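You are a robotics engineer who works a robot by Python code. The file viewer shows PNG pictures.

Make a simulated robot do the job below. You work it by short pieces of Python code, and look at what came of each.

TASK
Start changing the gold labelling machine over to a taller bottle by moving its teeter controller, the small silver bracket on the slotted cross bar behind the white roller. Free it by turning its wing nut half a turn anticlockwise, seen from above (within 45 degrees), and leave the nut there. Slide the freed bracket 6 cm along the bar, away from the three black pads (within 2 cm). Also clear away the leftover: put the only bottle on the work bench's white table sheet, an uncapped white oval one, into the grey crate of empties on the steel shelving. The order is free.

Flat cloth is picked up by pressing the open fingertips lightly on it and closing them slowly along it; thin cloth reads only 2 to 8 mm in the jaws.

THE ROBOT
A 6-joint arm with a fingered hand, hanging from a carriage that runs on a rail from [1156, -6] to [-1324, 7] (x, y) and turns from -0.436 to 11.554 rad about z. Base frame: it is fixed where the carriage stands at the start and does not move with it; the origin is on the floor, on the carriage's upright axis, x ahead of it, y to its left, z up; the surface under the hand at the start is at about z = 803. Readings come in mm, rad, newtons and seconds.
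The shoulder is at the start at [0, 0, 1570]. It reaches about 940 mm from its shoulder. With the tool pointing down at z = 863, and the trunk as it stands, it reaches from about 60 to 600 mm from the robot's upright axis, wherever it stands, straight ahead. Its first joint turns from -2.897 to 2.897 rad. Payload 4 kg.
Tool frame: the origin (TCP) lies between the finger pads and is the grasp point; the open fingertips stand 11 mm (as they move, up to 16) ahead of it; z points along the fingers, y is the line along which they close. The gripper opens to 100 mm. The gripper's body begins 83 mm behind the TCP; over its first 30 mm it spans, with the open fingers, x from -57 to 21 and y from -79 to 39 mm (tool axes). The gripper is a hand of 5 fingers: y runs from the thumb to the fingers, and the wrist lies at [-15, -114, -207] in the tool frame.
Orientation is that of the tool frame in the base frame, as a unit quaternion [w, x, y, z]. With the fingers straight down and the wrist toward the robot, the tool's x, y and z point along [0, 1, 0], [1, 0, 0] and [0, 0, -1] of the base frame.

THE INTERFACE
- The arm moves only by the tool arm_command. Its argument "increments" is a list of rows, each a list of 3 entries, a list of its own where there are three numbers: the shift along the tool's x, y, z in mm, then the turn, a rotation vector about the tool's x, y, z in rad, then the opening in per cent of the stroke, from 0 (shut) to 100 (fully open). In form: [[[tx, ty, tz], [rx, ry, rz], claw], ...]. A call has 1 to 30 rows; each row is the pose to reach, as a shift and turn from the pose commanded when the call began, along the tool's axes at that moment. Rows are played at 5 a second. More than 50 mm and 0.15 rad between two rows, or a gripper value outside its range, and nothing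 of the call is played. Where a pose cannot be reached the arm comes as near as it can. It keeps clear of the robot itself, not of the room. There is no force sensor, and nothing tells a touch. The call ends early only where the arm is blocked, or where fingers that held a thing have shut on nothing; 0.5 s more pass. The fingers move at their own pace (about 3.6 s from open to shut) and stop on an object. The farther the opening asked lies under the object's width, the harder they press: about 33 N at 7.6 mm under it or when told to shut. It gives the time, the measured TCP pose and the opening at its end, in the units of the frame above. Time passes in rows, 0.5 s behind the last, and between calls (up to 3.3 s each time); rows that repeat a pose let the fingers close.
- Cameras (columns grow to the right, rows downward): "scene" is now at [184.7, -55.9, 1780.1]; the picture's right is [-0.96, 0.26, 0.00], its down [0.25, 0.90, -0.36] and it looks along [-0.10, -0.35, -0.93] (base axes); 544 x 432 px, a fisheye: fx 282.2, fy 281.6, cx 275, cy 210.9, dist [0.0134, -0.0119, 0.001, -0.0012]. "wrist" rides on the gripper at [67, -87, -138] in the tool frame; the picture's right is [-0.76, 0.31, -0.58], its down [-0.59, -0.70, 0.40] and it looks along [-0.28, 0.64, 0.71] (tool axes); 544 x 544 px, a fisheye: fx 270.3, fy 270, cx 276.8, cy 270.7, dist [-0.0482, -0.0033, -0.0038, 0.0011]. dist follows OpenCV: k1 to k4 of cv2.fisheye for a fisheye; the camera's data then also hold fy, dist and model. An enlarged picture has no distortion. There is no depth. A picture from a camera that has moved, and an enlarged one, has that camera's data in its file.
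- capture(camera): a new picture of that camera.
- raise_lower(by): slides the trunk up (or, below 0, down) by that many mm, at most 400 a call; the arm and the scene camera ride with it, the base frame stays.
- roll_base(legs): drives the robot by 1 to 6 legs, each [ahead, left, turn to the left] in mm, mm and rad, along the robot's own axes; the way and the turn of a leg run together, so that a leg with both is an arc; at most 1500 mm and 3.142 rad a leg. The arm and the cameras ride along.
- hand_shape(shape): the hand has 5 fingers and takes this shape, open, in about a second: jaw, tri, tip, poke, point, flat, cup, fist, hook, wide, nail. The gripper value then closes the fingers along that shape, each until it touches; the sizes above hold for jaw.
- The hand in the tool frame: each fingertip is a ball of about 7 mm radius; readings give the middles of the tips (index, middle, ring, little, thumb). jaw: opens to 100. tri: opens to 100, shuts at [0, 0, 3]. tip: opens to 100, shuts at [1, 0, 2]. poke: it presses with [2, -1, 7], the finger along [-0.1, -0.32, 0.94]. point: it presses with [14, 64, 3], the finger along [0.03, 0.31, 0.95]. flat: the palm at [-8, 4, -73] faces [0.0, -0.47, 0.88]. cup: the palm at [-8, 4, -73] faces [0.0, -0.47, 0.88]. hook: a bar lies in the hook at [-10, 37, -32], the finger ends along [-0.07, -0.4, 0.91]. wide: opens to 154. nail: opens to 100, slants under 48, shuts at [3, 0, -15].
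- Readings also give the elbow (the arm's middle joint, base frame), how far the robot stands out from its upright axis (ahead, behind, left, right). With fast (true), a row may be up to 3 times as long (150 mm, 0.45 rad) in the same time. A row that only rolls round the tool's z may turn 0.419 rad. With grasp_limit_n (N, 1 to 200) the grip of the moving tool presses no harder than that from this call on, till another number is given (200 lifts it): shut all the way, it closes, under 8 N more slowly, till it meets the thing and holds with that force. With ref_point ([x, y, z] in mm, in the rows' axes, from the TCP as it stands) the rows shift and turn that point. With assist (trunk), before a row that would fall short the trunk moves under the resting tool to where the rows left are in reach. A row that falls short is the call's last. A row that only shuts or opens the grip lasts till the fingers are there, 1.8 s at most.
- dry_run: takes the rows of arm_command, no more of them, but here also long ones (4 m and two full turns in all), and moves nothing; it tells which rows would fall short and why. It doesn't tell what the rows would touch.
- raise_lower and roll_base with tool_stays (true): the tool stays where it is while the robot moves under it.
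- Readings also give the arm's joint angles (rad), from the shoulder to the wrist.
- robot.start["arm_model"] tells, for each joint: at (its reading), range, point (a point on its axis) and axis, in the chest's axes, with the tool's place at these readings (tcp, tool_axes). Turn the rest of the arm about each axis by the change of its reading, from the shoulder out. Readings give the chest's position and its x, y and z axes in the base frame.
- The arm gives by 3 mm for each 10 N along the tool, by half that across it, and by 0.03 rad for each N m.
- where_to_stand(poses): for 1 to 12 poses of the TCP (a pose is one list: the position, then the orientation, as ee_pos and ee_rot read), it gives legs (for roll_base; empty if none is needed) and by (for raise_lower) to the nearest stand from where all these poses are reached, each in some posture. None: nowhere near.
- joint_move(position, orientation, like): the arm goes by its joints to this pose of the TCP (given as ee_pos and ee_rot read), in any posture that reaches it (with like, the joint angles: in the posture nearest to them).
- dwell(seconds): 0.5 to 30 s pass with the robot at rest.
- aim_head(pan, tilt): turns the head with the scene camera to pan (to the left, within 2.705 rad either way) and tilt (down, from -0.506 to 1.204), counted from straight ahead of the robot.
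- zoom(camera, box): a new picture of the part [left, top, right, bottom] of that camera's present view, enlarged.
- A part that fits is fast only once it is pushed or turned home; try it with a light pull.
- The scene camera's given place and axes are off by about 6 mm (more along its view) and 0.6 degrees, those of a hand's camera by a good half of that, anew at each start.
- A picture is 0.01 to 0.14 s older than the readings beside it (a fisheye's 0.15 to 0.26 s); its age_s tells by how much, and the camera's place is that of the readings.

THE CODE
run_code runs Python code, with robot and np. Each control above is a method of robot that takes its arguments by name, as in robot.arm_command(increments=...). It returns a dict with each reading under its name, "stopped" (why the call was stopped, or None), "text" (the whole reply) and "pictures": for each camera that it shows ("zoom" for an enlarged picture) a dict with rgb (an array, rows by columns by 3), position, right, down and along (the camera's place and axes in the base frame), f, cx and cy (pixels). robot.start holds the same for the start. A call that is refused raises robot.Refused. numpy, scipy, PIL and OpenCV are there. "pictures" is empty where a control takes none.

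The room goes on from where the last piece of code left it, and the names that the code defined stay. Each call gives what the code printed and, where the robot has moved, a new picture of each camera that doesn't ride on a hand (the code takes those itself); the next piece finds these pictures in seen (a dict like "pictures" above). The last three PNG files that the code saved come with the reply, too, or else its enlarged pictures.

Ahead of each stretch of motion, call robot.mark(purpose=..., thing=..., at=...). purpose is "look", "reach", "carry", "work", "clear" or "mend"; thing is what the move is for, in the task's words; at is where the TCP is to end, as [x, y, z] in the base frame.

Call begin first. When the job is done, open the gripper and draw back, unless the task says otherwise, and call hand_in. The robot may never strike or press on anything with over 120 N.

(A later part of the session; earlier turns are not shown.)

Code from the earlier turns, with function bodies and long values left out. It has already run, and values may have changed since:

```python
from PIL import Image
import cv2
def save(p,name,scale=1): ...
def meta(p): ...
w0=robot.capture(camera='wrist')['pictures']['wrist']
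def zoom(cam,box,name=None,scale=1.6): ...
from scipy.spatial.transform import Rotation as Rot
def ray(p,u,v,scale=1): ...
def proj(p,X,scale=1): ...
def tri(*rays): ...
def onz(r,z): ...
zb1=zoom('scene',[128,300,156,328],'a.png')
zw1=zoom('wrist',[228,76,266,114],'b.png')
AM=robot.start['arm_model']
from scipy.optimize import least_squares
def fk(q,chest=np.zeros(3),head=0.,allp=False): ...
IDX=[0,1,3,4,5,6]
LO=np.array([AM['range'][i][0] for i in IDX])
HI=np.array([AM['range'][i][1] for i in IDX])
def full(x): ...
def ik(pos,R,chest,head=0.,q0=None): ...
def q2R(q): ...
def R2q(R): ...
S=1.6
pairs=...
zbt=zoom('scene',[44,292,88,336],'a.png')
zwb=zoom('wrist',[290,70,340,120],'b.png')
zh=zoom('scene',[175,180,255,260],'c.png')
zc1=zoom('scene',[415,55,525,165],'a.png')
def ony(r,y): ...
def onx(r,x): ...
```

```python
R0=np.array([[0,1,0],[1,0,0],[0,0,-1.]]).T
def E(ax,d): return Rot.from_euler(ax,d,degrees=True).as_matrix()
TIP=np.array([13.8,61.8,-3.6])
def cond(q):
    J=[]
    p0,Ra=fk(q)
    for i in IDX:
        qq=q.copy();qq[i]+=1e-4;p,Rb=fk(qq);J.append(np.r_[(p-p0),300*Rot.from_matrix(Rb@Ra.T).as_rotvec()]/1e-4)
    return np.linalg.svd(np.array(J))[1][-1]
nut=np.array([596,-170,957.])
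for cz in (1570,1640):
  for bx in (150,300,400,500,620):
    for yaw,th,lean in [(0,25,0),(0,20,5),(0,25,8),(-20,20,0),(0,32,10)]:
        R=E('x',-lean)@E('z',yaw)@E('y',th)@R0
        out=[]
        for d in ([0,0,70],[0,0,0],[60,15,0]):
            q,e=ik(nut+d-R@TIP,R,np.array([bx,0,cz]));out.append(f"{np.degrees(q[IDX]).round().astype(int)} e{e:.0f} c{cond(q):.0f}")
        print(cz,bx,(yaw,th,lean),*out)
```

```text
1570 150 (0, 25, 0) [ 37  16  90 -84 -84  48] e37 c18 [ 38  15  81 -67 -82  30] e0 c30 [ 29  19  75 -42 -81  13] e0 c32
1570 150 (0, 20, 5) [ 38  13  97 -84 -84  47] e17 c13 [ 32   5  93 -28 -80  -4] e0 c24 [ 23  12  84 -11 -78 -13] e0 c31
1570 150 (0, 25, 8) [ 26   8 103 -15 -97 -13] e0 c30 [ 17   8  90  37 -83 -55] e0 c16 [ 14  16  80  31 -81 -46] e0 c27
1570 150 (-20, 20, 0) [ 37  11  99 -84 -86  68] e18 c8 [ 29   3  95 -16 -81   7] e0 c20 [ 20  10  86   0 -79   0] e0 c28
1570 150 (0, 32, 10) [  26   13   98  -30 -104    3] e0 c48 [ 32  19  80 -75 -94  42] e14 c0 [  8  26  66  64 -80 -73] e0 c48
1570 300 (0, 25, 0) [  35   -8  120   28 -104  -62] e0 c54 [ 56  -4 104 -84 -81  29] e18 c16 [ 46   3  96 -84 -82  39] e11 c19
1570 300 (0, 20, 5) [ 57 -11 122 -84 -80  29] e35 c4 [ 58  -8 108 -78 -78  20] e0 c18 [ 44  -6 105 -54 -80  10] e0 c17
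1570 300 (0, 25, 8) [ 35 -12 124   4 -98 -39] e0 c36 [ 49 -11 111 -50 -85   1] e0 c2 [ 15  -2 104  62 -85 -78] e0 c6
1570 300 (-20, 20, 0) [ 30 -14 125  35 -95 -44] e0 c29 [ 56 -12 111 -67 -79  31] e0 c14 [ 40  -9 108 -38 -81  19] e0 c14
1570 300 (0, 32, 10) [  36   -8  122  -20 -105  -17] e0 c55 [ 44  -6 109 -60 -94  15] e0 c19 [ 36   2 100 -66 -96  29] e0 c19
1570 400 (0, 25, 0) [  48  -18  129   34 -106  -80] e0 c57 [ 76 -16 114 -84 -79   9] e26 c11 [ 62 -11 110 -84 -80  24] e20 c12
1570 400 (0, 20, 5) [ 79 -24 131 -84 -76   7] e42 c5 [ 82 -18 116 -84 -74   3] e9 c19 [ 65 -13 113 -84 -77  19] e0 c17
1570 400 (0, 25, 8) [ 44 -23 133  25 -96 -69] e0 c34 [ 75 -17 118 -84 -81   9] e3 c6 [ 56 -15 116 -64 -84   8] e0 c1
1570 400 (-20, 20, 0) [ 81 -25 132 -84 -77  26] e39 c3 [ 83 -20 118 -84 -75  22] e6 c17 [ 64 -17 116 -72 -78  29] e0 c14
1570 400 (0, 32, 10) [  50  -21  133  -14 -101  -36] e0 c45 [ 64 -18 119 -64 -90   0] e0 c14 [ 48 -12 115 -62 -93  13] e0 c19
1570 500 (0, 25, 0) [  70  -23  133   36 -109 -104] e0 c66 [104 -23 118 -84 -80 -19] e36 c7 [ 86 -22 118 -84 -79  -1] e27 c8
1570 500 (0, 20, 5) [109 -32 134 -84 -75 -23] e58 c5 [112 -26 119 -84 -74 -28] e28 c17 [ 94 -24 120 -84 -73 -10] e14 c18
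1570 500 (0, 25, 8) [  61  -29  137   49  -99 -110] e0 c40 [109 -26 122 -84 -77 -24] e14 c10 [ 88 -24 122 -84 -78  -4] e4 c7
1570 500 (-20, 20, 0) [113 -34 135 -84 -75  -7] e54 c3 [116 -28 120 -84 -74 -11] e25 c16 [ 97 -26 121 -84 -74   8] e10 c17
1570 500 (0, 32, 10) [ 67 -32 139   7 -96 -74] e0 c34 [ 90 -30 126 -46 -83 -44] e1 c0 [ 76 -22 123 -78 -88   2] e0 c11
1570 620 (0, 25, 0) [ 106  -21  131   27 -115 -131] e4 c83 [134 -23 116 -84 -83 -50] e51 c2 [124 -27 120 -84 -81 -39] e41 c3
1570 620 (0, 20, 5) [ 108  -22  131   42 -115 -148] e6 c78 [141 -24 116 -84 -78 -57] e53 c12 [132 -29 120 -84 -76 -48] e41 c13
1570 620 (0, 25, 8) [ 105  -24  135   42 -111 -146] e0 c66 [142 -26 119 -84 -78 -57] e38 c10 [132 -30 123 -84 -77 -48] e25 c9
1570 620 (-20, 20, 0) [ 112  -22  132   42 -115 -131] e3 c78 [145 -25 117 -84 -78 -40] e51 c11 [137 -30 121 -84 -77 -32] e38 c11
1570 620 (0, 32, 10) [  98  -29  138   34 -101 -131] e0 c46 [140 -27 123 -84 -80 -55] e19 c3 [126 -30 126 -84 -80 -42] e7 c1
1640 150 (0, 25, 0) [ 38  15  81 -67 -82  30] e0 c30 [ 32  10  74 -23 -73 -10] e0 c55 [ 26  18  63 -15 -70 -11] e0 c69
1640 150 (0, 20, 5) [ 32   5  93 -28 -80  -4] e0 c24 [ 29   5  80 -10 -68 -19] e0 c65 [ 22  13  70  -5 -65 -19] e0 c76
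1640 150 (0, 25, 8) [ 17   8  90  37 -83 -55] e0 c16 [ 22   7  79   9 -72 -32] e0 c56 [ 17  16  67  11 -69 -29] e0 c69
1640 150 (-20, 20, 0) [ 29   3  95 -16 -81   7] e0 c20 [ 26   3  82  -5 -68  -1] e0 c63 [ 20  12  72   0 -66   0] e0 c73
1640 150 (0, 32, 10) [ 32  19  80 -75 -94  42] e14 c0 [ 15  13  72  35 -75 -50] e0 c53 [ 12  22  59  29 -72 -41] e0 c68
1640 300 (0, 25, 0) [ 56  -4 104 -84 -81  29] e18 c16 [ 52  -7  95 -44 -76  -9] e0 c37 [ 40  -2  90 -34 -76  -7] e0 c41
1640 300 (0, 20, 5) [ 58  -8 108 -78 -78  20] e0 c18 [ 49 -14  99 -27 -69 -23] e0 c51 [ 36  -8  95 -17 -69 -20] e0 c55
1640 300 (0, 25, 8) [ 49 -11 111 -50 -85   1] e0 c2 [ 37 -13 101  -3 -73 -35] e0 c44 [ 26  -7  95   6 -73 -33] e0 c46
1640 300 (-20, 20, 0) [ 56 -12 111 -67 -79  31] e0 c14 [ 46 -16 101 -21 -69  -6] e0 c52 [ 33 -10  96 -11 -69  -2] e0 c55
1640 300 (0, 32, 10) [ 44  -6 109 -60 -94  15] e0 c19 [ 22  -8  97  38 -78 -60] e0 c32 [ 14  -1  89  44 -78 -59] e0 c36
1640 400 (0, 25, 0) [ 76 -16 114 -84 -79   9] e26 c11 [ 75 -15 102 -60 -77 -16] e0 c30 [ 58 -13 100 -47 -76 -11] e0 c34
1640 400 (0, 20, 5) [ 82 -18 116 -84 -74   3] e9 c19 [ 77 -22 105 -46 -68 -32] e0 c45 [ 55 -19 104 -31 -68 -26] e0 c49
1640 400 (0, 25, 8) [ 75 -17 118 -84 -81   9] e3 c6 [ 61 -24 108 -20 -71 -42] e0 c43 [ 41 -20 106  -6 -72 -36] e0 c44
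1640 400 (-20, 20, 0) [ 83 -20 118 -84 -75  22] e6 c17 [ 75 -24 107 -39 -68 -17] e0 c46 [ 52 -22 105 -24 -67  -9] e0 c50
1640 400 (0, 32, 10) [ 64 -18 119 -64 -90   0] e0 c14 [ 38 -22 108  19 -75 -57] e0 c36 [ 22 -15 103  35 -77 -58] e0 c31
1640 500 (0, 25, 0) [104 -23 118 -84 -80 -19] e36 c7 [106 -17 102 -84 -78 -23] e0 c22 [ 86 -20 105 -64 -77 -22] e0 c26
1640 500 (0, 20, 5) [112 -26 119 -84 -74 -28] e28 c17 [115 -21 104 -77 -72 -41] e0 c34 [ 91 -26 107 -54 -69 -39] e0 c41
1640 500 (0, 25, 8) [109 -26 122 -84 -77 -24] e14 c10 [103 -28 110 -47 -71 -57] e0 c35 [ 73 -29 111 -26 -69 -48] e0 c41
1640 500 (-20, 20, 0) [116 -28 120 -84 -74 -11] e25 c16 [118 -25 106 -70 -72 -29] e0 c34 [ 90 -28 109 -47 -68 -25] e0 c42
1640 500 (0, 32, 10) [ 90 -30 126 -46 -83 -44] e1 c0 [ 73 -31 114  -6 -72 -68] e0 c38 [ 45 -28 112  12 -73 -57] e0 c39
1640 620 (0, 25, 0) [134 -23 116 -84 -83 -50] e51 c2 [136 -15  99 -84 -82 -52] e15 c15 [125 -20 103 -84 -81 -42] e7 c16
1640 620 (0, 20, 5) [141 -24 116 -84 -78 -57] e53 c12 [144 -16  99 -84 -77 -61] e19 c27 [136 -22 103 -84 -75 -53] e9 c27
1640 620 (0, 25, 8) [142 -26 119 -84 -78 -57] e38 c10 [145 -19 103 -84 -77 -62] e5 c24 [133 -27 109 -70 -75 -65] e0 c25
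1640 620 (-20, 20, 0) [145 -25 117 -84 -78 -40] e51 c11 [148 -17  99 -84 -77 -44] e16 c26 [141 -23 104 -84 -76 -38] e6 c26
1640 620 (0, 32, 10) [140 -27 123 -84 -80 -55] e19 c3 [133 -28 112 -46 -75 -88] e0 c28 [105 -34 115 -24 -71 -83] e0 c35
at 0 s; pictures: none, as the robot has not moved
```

```python
def show(r):
    print({k:r.get(k) for k in ('time','stopped','ee_pos','ee_rot','finger_gap','joint angles','chest position','robot x, y, heading','head pan, tilt')})
    print('tips',r.get('fingertips'))
zbar0=zoom('scene',[80,255,200,375])
zwbar0=zoom('wrist',[130,50,370,290])
robot.mark(purpose='reach',thing='wing nut',at=[520,-185,1030])
r=robot.raise_lower(by=75);show(r)
r=robot.hand_shape(shape='point');show(r)
st=r
w1=robot.capture(camera='wrist')['pictures']['wrist'];save(w1,'a.png',1.6)
zh1=zoom('wrist',[240,170,440,370],'b.png')
zs1=zoom('scene',[90,160,250,320],'c.png')
```

```text
{'time': 1.5, 'stopped': None, 'ee_pos': [312.7, -319.0, 1056.9], 'ee_rot': [0.0, 0.708, 0.707, 0.001], 'finger_gap': 100.1, 'joint angles': [1.229, 0.197, 0.0, 1.419, -1.288, -0.939, 0.073], 'chest position': [1.5, -0.1, 1644.8], 'robot x, y, heading': [3.4, 4.1, 0.001], 'head pan, tilt': [-1.838, 1.201]}
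tips [[6.2, 54.4, 0.3], [-10.7, 57.1, 3.7], [-28.8, 56.6, 0.0], [-43.0, 53.4, -21.1], [0.2, -58.4, 3.5]]
{'time': 3.1, 'stopped': None, 'ee_pos': [312.6, -319.3, 1057.4], 'ee_rot': [0.0, 0.708, 0.707, 0.001], 'finger_gap': 0.0, 'joint angles': [1.229, 0.197, 0.0, 1.421, -1.29, -0.941, 0.075], 'chest position': [1.5, -0.1, 1644.8], 'robot x, y, heading': [3.4, 4.1, 0.001], 'head pan, tilt': [-1.838, 1.201]}
tips [[14.0, 63.2, -3.5], [-10.4, -18.3, -37.9], [-24.2, -20.1, -43.7], [-35.4, -17.9, -45.6], [19.3, 33.5, -26.7]]
at 3 s; pictures: scene, a.png, b.png, c.png
```

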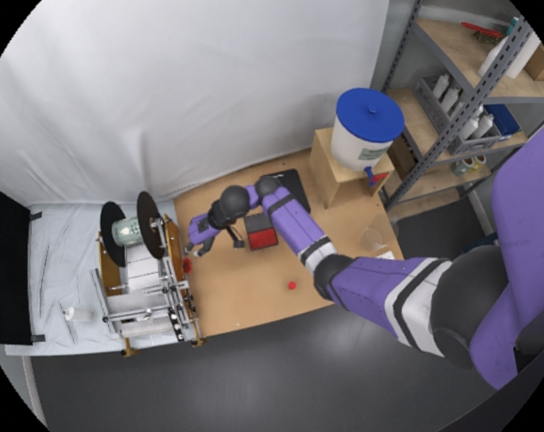

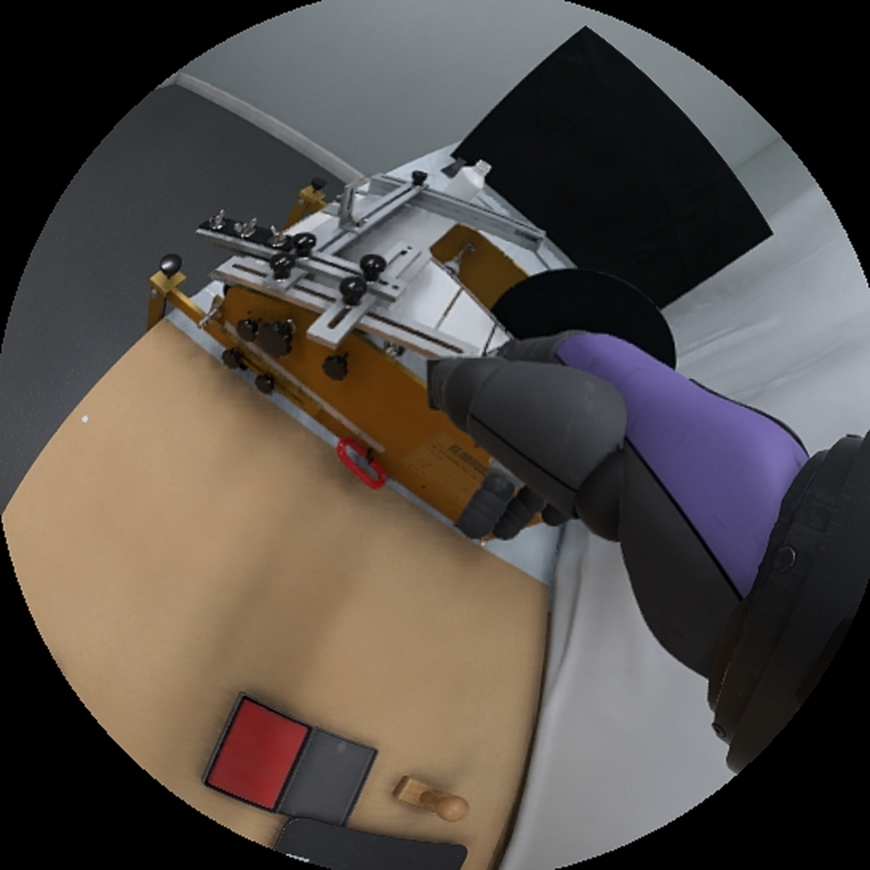

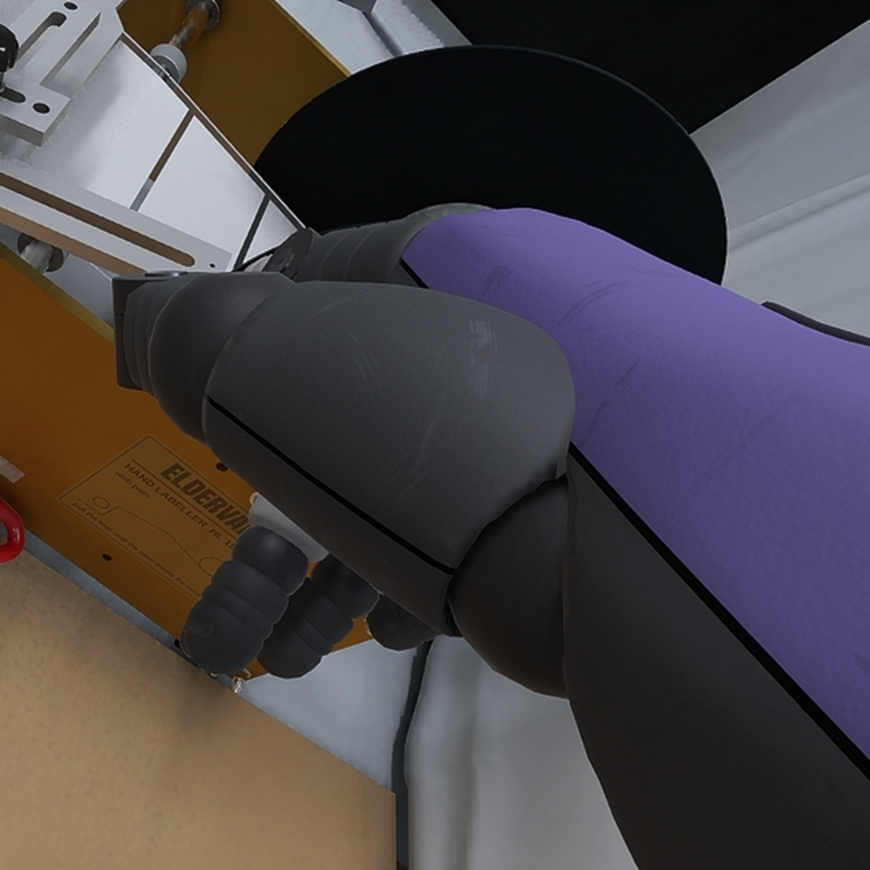

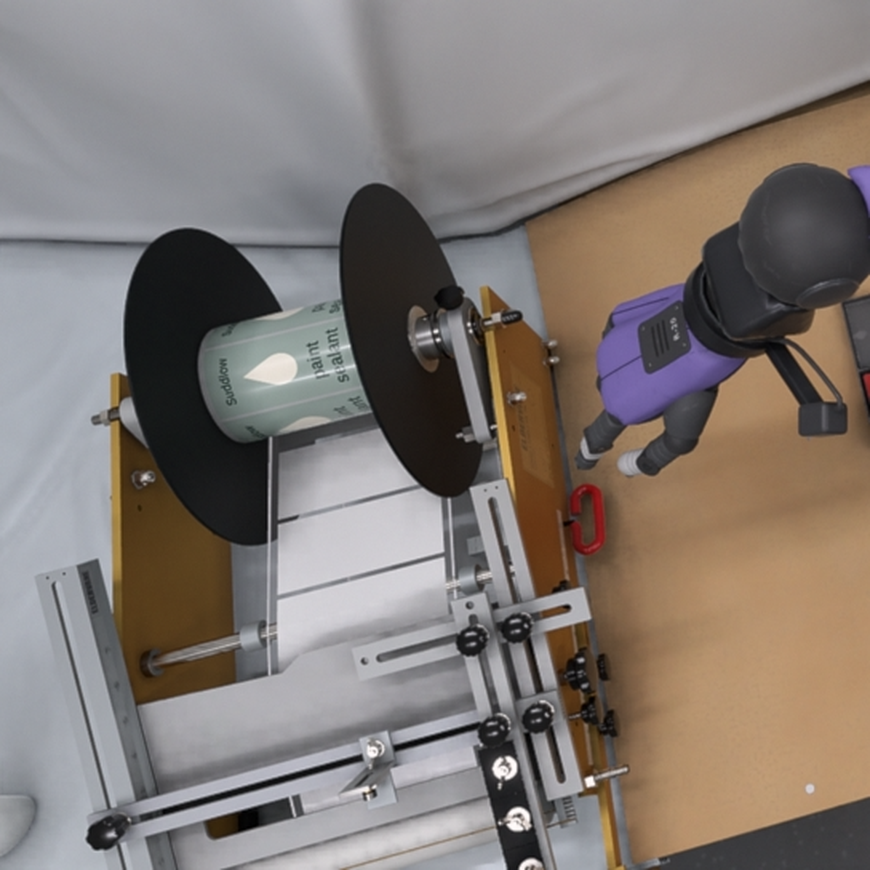

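```python
def zat(cam,X,half,name=None,scale=1.6):
    p=robot.capture(camera=cam)['pictures'][cam]
    u,v=proj(p,X)[0];H,W=p['rgb'].shape[:2]
    u=np.clip(u,half,W-half);v=np.clip(v,half,H-half)
    return zoom(cam,[float(u-half),float(v-half),float(u+half),float(v+half)],name,scale)
r=robot.hand_shape(shape='poke');show(r);st=r
zw2=zat('wrist',[598,-160,962],19,'a.png')
zb2=zat('scene',[595,-155,960],14)
zh2=zoom('wrist',[230,220,400,390],'b.png')
zs2=zat('scene',[312,-319,1090],30,'c.png')
zc4=zoom('scene',[410,60,520,170])
zwb2=zat('wrist',[952,-209,950],25)
print(meta(zw2),meta(zb2))
```

```text
{'time': 4.7, 'stopped': None, 'ee_pos': [312.6, -319.2, 1057.4], 'ee_rot': [0.0, 0.708, 0.707, 0.001], 'finger_gap': 0.0, 'joint angles': [1.229, 0.197, 0.0, 1.421, -1.29, -0.939, 0.077], 'chest position': [1.5, -0.1, 1644.8], 'robot x, y, heading': [3.4, 4.1, 0.001], 'head pan, tilt': [-1.838, 1.201]}
tips [[1.9, 3.9, 0.9], [-8.7, -10.3, -30.2], [-24.7, -13.3, -32.5], [-37.3, -12.8, -42.3], [11.4, 0.9, -36.9]]
{'position': array([ 226.1, -253.2, 1193.8]), 'right': array([ 0.305, -0.757,  0.577]), 'down': array([-0.704, -0.588, -0.399]), 'along': array([ 0.642, -0.284, -0.712]), 'f': 2029.3, 'cx': 771.9, 'cy': 1494.8, 'age_s': 0.228} {'position': array([ 184.7,  -55.9, 1854.6]), 'right': array([-0.964,  0.264,  0.   ]), 'down': array([ 0.246,  0.899, -0.362]), 'along': array([-0.096, -0.349, -0.932]), 'f': 2029.4, 'cx': 1311.0, 'cy': -556.8, 'age_s': 0.218}
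at 5 s; pictures: scene, a.png, b.png, c.png
```

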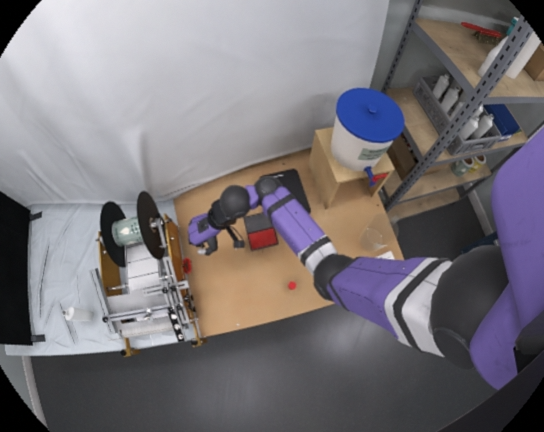

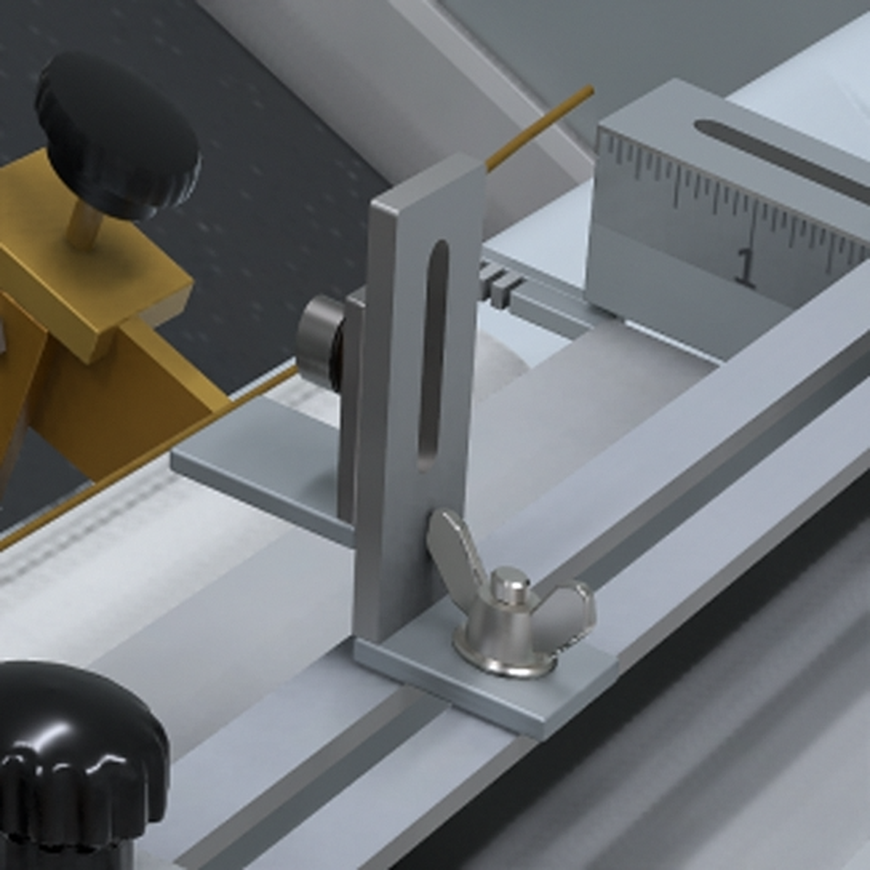

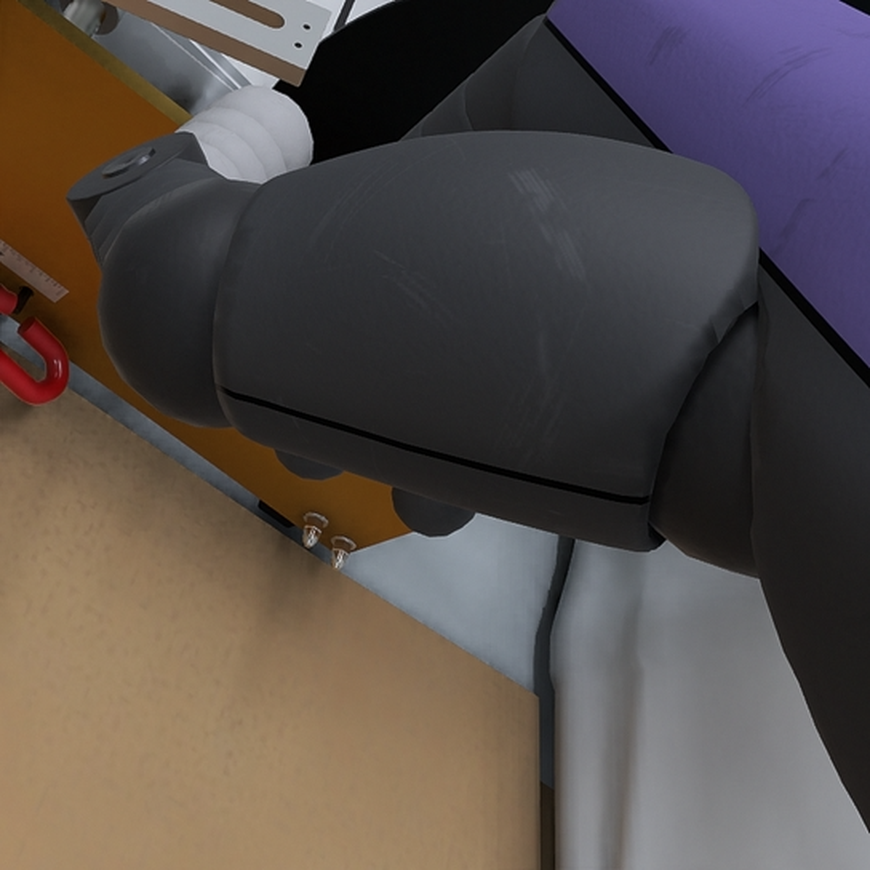

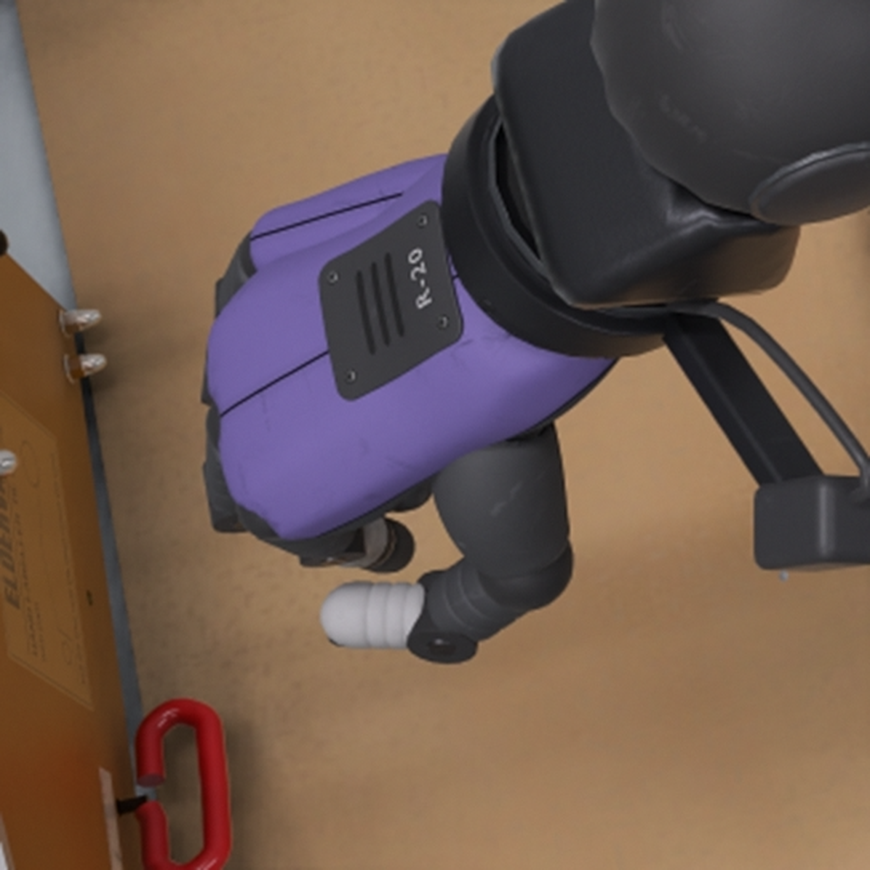

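```python
def pose(r): return np.array(r['ee_pos']),q2R(r['ee_rot'])
def tipw(r,i): 
    p,R=pose(r);return p+R@np.array(r['fingertips'][i])
st_poke=st
zt_poke_w=zat('wrist',tipw(st,4),30)
zt_poke_s=zat('scene',tipw(st,4),14)
r=robot.hand_shape(shape='tip');show(r);st=r;st_tip=r
zi_w=zat('wrist',tipw(st,0),30)
zt_w=zat('wrist',tipw(st,4),30)
zi_s=zat('scene',tipw(st,0),14)
zt_s=zat('scene',tipw(st,4),14)
def draw_ball(p,X,rad=7,img=None,col=(255,0,0)):
    img=p['rgb'].copy() if img is None else img
    d=np.array(X)-p['position'];d/=np.linalg.norm(d);a=np.cross(d,[0.3,0.5,0.8]);a/=np.linalg.norm(a);b=np.cross(d,a)
    t=np.linspace(0,2*np.pi,60);P=proj(p,np.array(X)+rad*(np.outer(np.cos(t),a)+np.outer(np.sin(t),b)))
    cv2.polylines(img,[(P*16).astype(np.int32)],True,col,1,cv2.LINE_AA,4);return img
Image.fromarray(np.hstack([draw_ball(zt_poke_w,tipw(st_poke,4)),draw_ball(zi_w,tipw(st,0)),draw_ball(zt_w,tipw(st,4))])).save('a.png')
Image.fromarray(np.hstack([draw_ball(zt_poke_s,tipw(st_poke,4)),draw_ball(zi_s,tipw(st,0)),draw_ball(zt_s,tipw(st,4))])).save('b.png')
w2=robot.capture(camera='wrist')['pictures']['wrist'];save(w2,'c.png',1.6)
```

```text
{'time': 5.6, 'stopped': None, 'ee_pos': [312.7, -319.2, 1057.4], 'ee_rot': [0.0, 0.708, 0.707, 0.001], 'finger_gap': 99.4, 'joint angles': [1.229, 0.199, 0.0, 1.421, -1.29, -0.941, 0.077], 'chest position': [1.5, -0.1, 1644.8], 'robot x, y, heading': [3.4, 4.1, 0.001], 'head pan, tilt': [-1.838, 1.201]}
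tips [[1.3, 55.4, -0.9], [-8.6, -12.3, -31.3], [-23.5, -17.0, -40.1], [-33.7, -16.0, -48.4], [-0.6, -55.6, 3.0]]
at 6 s; pictures: scene, a.png, b.png, c.png
```

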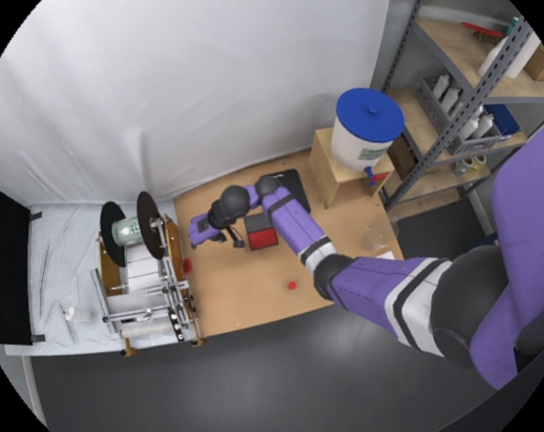

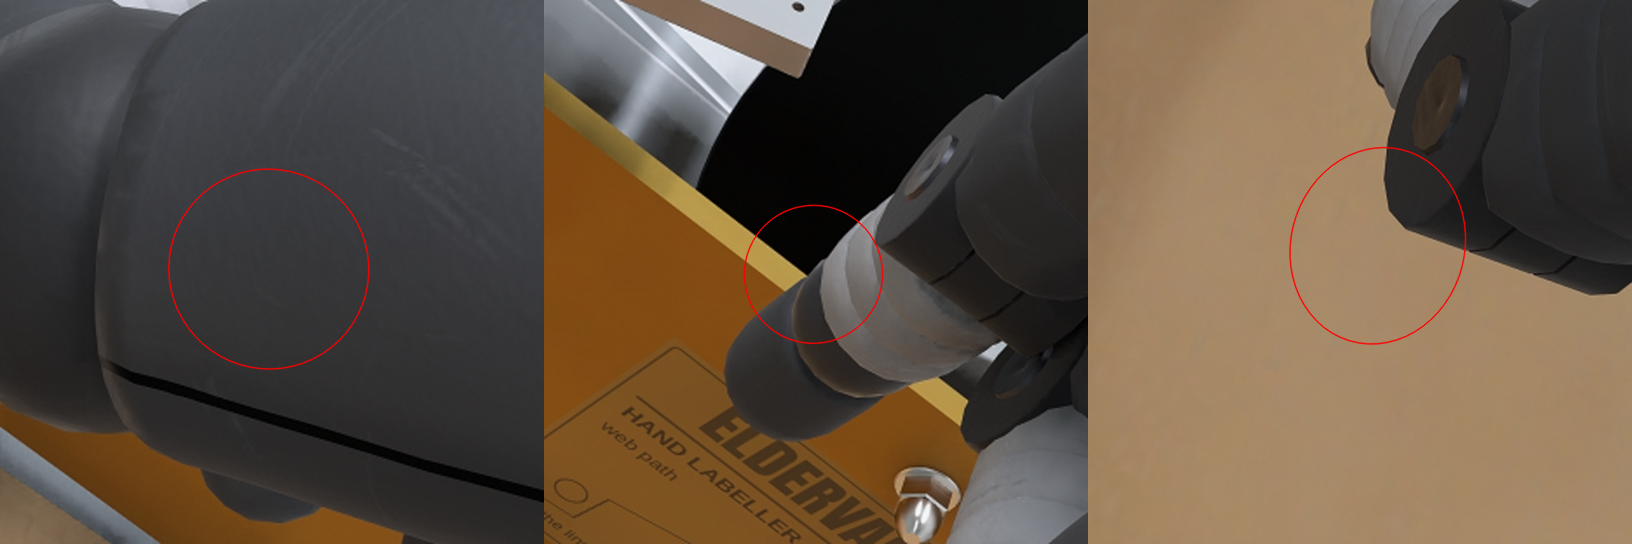

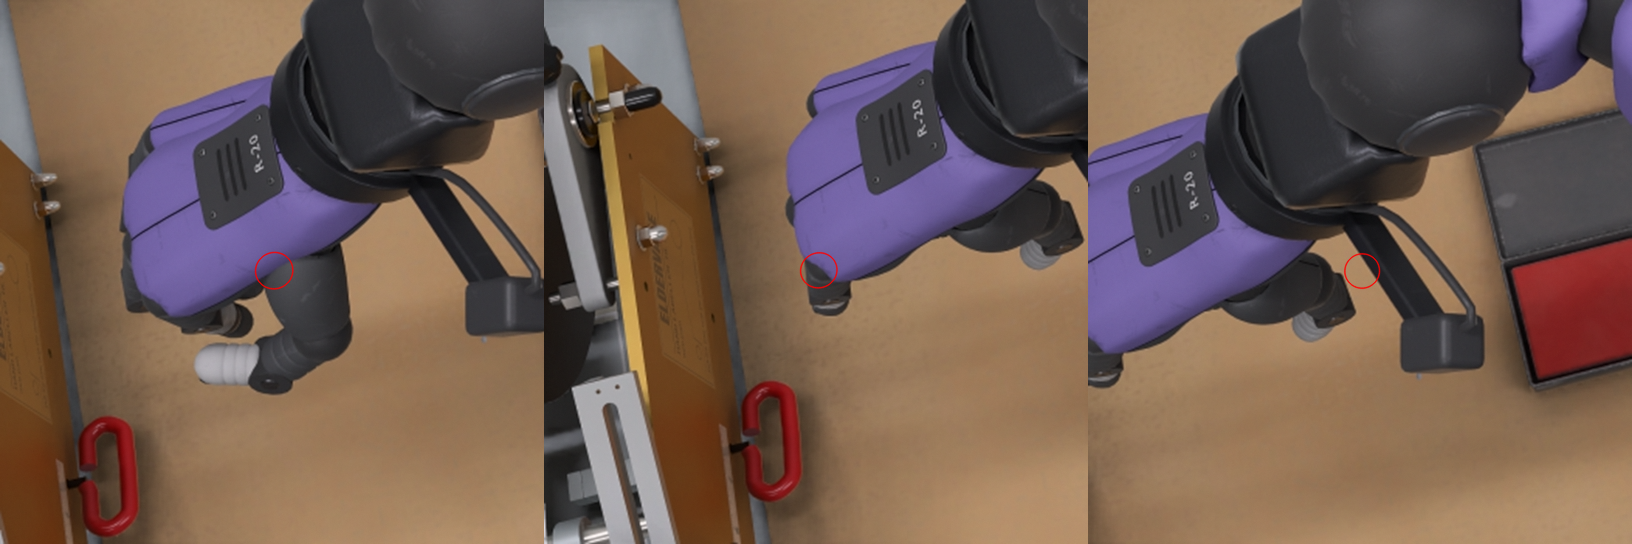

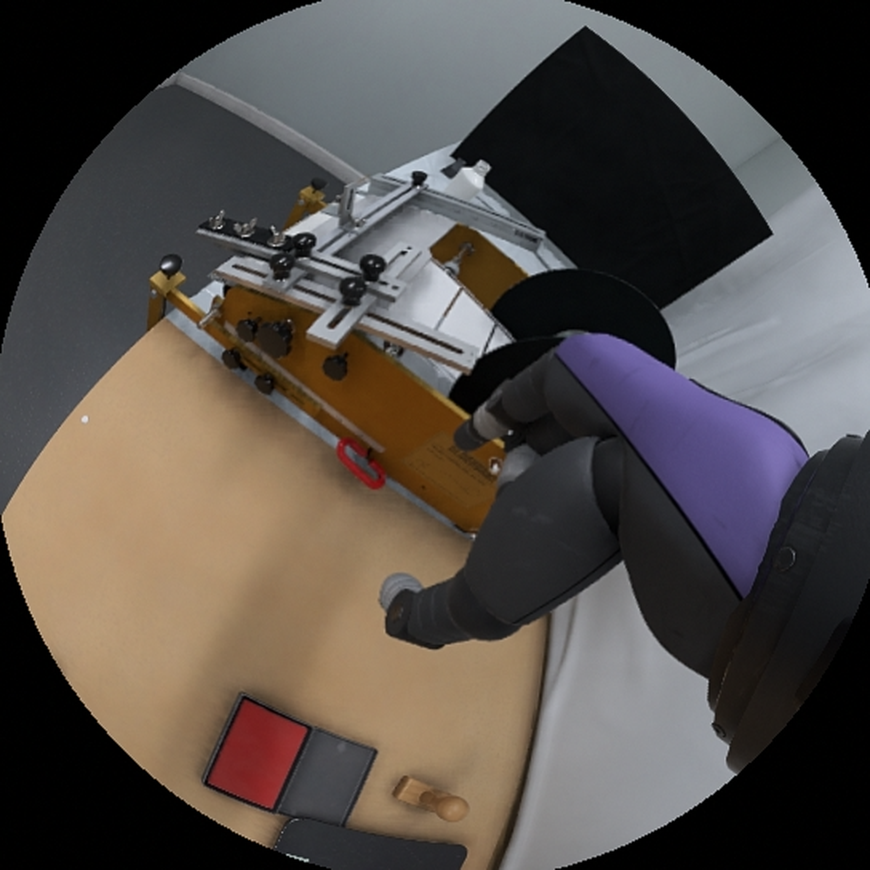

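```python
r=robot.capture(camera='wrist');print(r['text']);print(r.keys())
zi_w=zat('wrist',tipw(st,0),30)
zt_w=zat('wrist',tipw(st,4),30)
zi_s=zat('scene',tipw(st,0),14)
Image.fromarray(np.hstack([draw_ball(zi_w,tipw(st,0)),draw_ball(zt_w,tipw(st,4)),draw_ball(zi_s,tipw(st,4),img=draw_ball(zi_s,tipw(st,0)))])).save('a.png')
im=w0['rgb'].copy()
for i in range(5): im=draw_ball(w0,tipw(robot.start,i),img=im)
Image.fromarray(im[200:460,190:450]).resize((780,780),Image.LANCZOS).save('b.png')
im=zh['rgb'].copy()
for i in range(5): im=draw_ball(zh,tipw(robot.start,i),img=im)
Image.fromarray(im).resize((870,870),Image.LANCZOS).save('c.png')
d=robot.dry_run(increments=[[[0,0,0],[0,0,0],100]]);print(d)
```

```text
taken
dict_keys(['stopped', 'text', 'taken', 'pictures'])
{'stopped': None, 'text': 'every row is in reach\nfingertips at the last pose, as now bent (base frame): [[369.0, -319.0, 1057.0], [302.0, -329.0, 1089.0], [297.0, -344.0, 1098.0], [298.0, -354.0, 1105.0], [258.0, -320.0, 1054.0]]', 'every row is in reach': '', 'fingertips at the last pose, as now bent (base frame)': [[369.0, -319.0, 1057.0], [302.0, -329.0, 1089.0], [297.0, -344.0, 1098.0], [298.0, -354.0, 1105.0], [258.0, -320.0, 1054.0]], 'pictures': {}}
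at 6 s; pictures: scene, a.png, b.png, c.png
```

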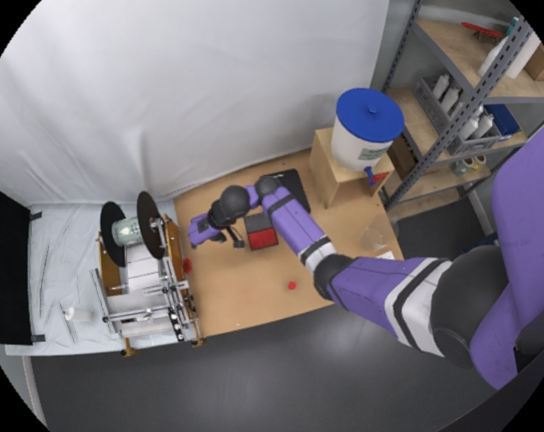

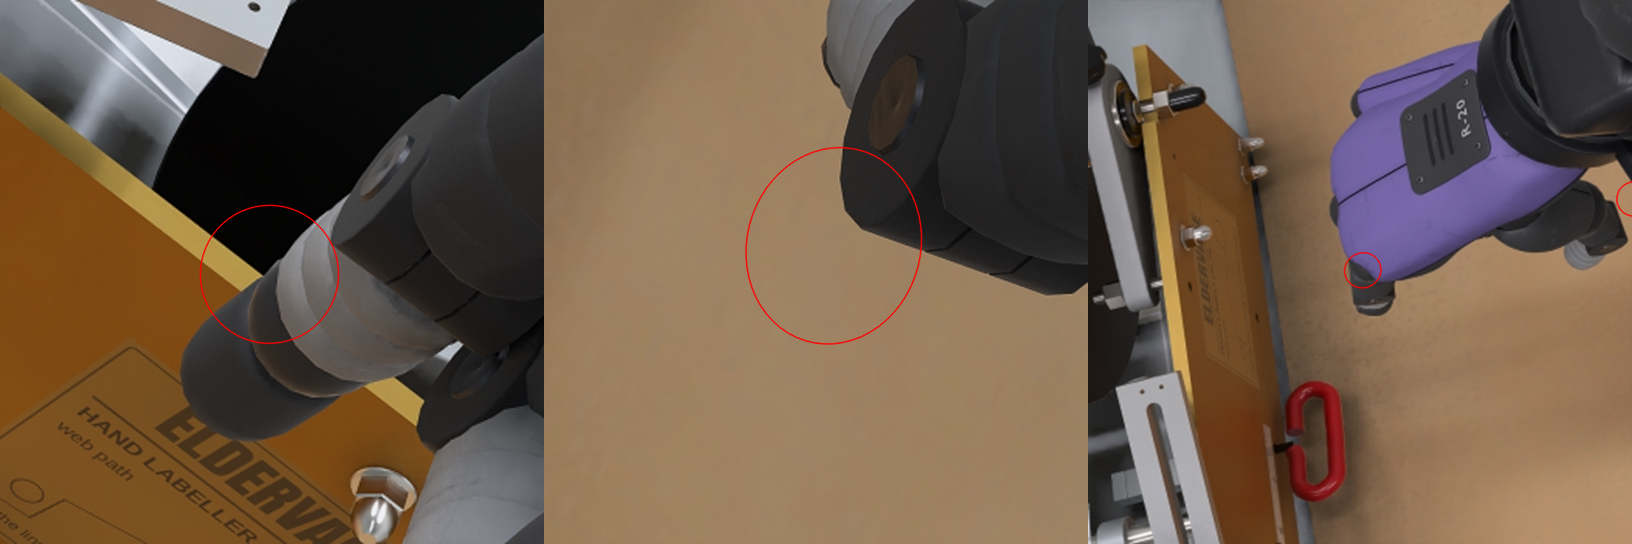

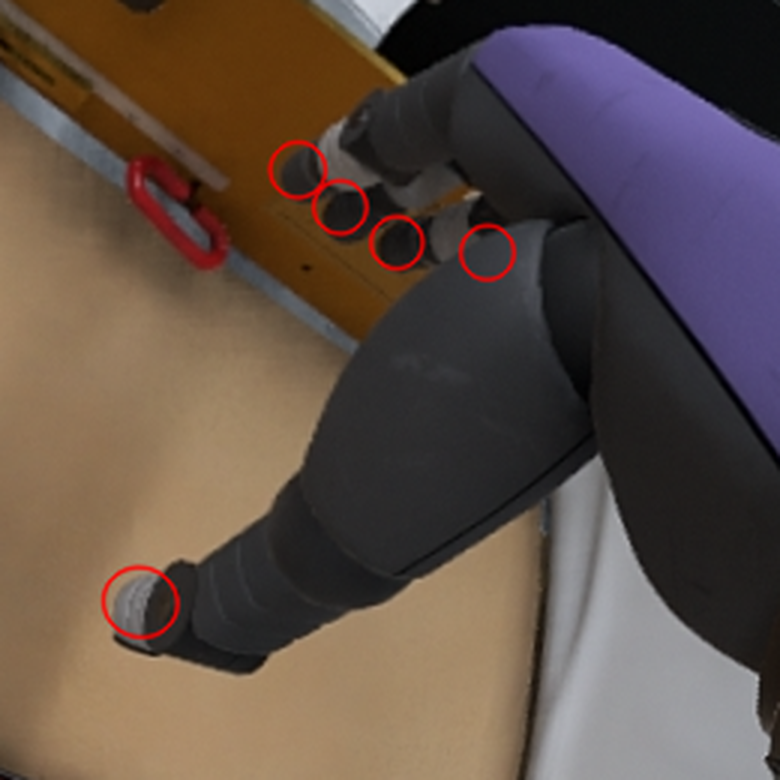

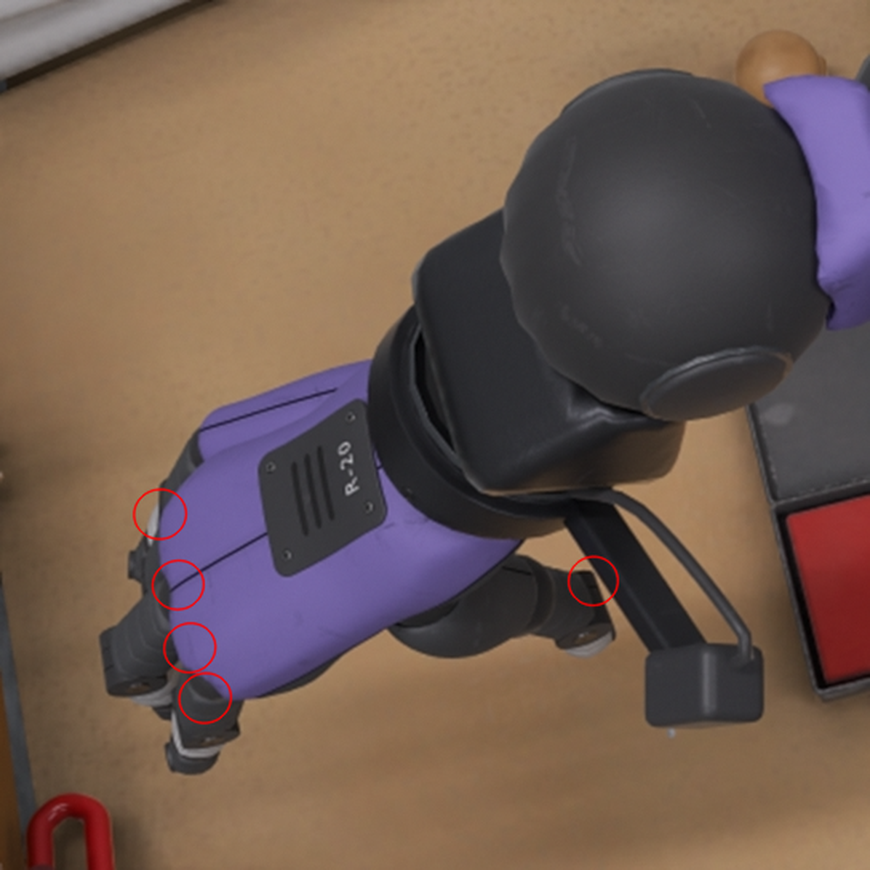

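```python
from scipy.spatial.transform import Slerp
from scipy.interpolate import CubicSpline, PchipInterpolator
CMD=[np.array([313.8,-320.3,1056.3]),R0.copy()]
def rows_of(poses):
    p0,Ra=CMD
    return [[(Ra.T@(p-p0)).tolist(),Rot.from_matrix(Ra.T@R).as_rotvec().tolist(),float(g)] for p,R,g in poses]
def smooth(n): 
    t=np.arange(1,n+1)/n;return t*t*(3-2*t)
def line(p1,R1,g,n,p0=None,Ra=None,g0=None):
    p0=CMD[0] if p0 is None else p0;Ra=CMD[1] if Ra is None else Ra
    sl=Slerp([0,1],Rot.from_matrix([Ra,R1]))
    return [(p0+(np.array(p1)-p0)*s,sl(min(s,1)).as_matrix(),g if g0 is None else g0+(g-g0)*s) for s in smooth(n)]
LOG=[]
def play(poses,**k):
    global st
    rows=rows_of(poses)
    d=robot.dry_run(increments=rows)
    if 'every row is in reach' not in d['text']:
        print(d['text']);raise RuntimeError('not in reach')
    r=robot.arm_command(increments=rows,**k);st=r
    CMD[0],CMD[1]=np.array(poses[-1][0],float),poses[-1][1].copy()
    p,R=pose(r);show(r);print('meas-cmd',p-CMD[0],np.degrees(Rot.from_matrix(R@CMD[1].T).as_rotvec()))
    if r['stopped']: print(r['text'])
    LOG.append((CMD[0].copy(),CMD[1].copy(),r));return r
TIP=np.array([1.3,56,-0.5])
RW=E('x',-3)@E('y',22)@R0
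for d in ([-10,5,70],[0,0,0],[60,15,0]):
    q,e=ik(nut+d-RW@TIP,RW,np.array([150,0,1645]));print(np.degrees(q[IDX]).round(),e,cond(q))
hov=np.array([584,-168,1030.])-RW@TIP
robot.mark(purpose='reach',thing='wing nut',at=hov.tolist())
play(line(hov-[150,0,0],RW,100,8))
r=robot.roll_base(legs=[[150,0,0]]);show(r);st=r;print(r['text'])
```

```text
[ 32.   6.  91. -39. -81.   6.] 4.778469316970073e-13 21.961010766136624
[ 28.   7.  77. -12. -69. -16.] 2.650995692244991e-13 63.91951283547498
[ 22.  16.  66.  -7. -66. -15.] 9.355735018313975e-13 76.4553821892755
{'time': 7.7, 'stopped': None, 'ee_pos': [382.6, -166.8, 1050.8], 'ee_rot': [-0.117, 0.698, 0.69, -0.154], 'finger_gap': 99.4, 'joint angles': [0.578, 0.112, 0.0, 1.597, -0.719, -1.424, 0.141], 'chest position': [1.5, -0.1, 1644.8], 'robot x, y, heading': [3.4, 4.1, 0.001], 'head pan, tilt': [-1.838, 1.201]}
tips [[0.6, 55.4, -0.7], [-8.6, -12.3, -31.3], [-23.5, -17.0, -40.1], [-33.7, -16.0, -48.4], [0.3, -58.0, 3.4]]
meas-cmd [0.71  1.425 0.246] [-0.066  0.094 -0.067]
{'time': 9.3, 'stopped': None, 'ee_pos': [534.2, -169.0, 1050.7], 'ee_rot': [-0.115, 0.698, 0.69, -0.154], 'finger_gap': 99.4, 'joint angles': [0.578, 0.112, 0.0, 1.597, -0.721, -1.422, 0.141], 'chest position': [152.1, -0.4, 1645.3], 'robot x, y, heading': [152.3, 1.2, -0.003], 'head pan, tilt': [-1.838, 1.201]}
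tips [[1.1, 56.1, -0.7], [-8.6, -12.3, -31.3], [-23.5, -17.0, -40.1], [-33.7, -16.0, -48.4], [0.3, -58.0, 3.4]]
time: 9.3
ee_pos: [534.2, -169.0, 1050.7]
ee_rot: [-0.115, 0.698, 0.69, -0.154]
finger_gap: 99.4
shape: tip
fingertips: [[1.1, 56.1, -0.7], [-8.6, -12.3, -31.3], [-23.5, -17.0, -40.1], [-33.7, -16.0, -48.4], [0.3, -58.0, 3.4]]
joint angles: [0.578, 0.112, 0.0, 1.597, -0.721, -1.422, 0.141]
elbow: [217.7, -43.7, 1282.1]
trunk travel left (down, up): [-598.0, 2.0]
robot x, y, heading: [152.3, 1.2, -0.003]
stands out: [453.0, 98.0, 98.0, 227.0]
chest position: [152.1, -0.4, 1645.3]
chest axes: [[1.0, -0.002, 0.0], [0.002, 1.0, 0.0], [0.0, 0.0, 1.0]]
head pan, tilt: [-1.838, 1.201]
at 9 s; pictures: scene
```

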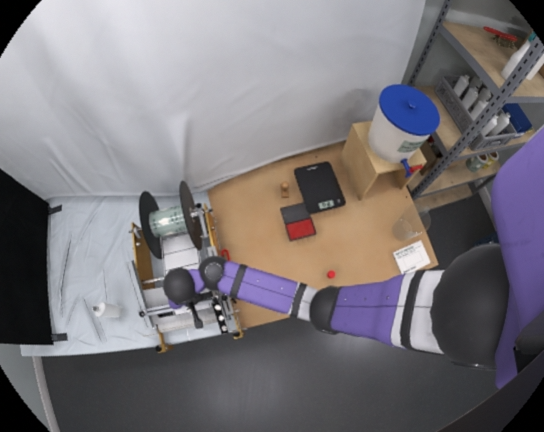

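```python
CMD[0]=CMD[0]+[151,-0.8,0]
st3=st
w3=robot.capture(camera='wrist')['pictures']['wrist']
zw3=zat('wrist',[597,-163,962],26,'a.png')
zb3=zat('scene',[595,-160,960],14,'b.png')
zi3=zat('wrist',tipw(st,0),22)
zt3=zat('wrist',tipw(st,4),22)
zm3=zat('wrist',[580,-170,980],90)
zc5=zoom('scene',[430,60,540,170])
zbt3=zat('scene',[950,-205,890],22)
Image.fromarray(np.hstack([draw_ball(zi3,tipw(st,0)),draw_ball(zt3,tipw(st,4)),zm3['rgb']])).save('c.png')
print(meta(zw3))
```

```text
{'position': array([ 506.2,  -94.5, 1206. ]), 'right': array([ 0.497, -0.735,  0.462]), 'down': array([-0.804, -0.59 , -0.075]), 'along': array([ 0.328, -0.334, -0.884]), 'f': 2029.3, 'cx': 405.7, 'cy': 381.7, 'age_s': 0.248}
at 9 s; pictures: a.png, b.png, c.png
```

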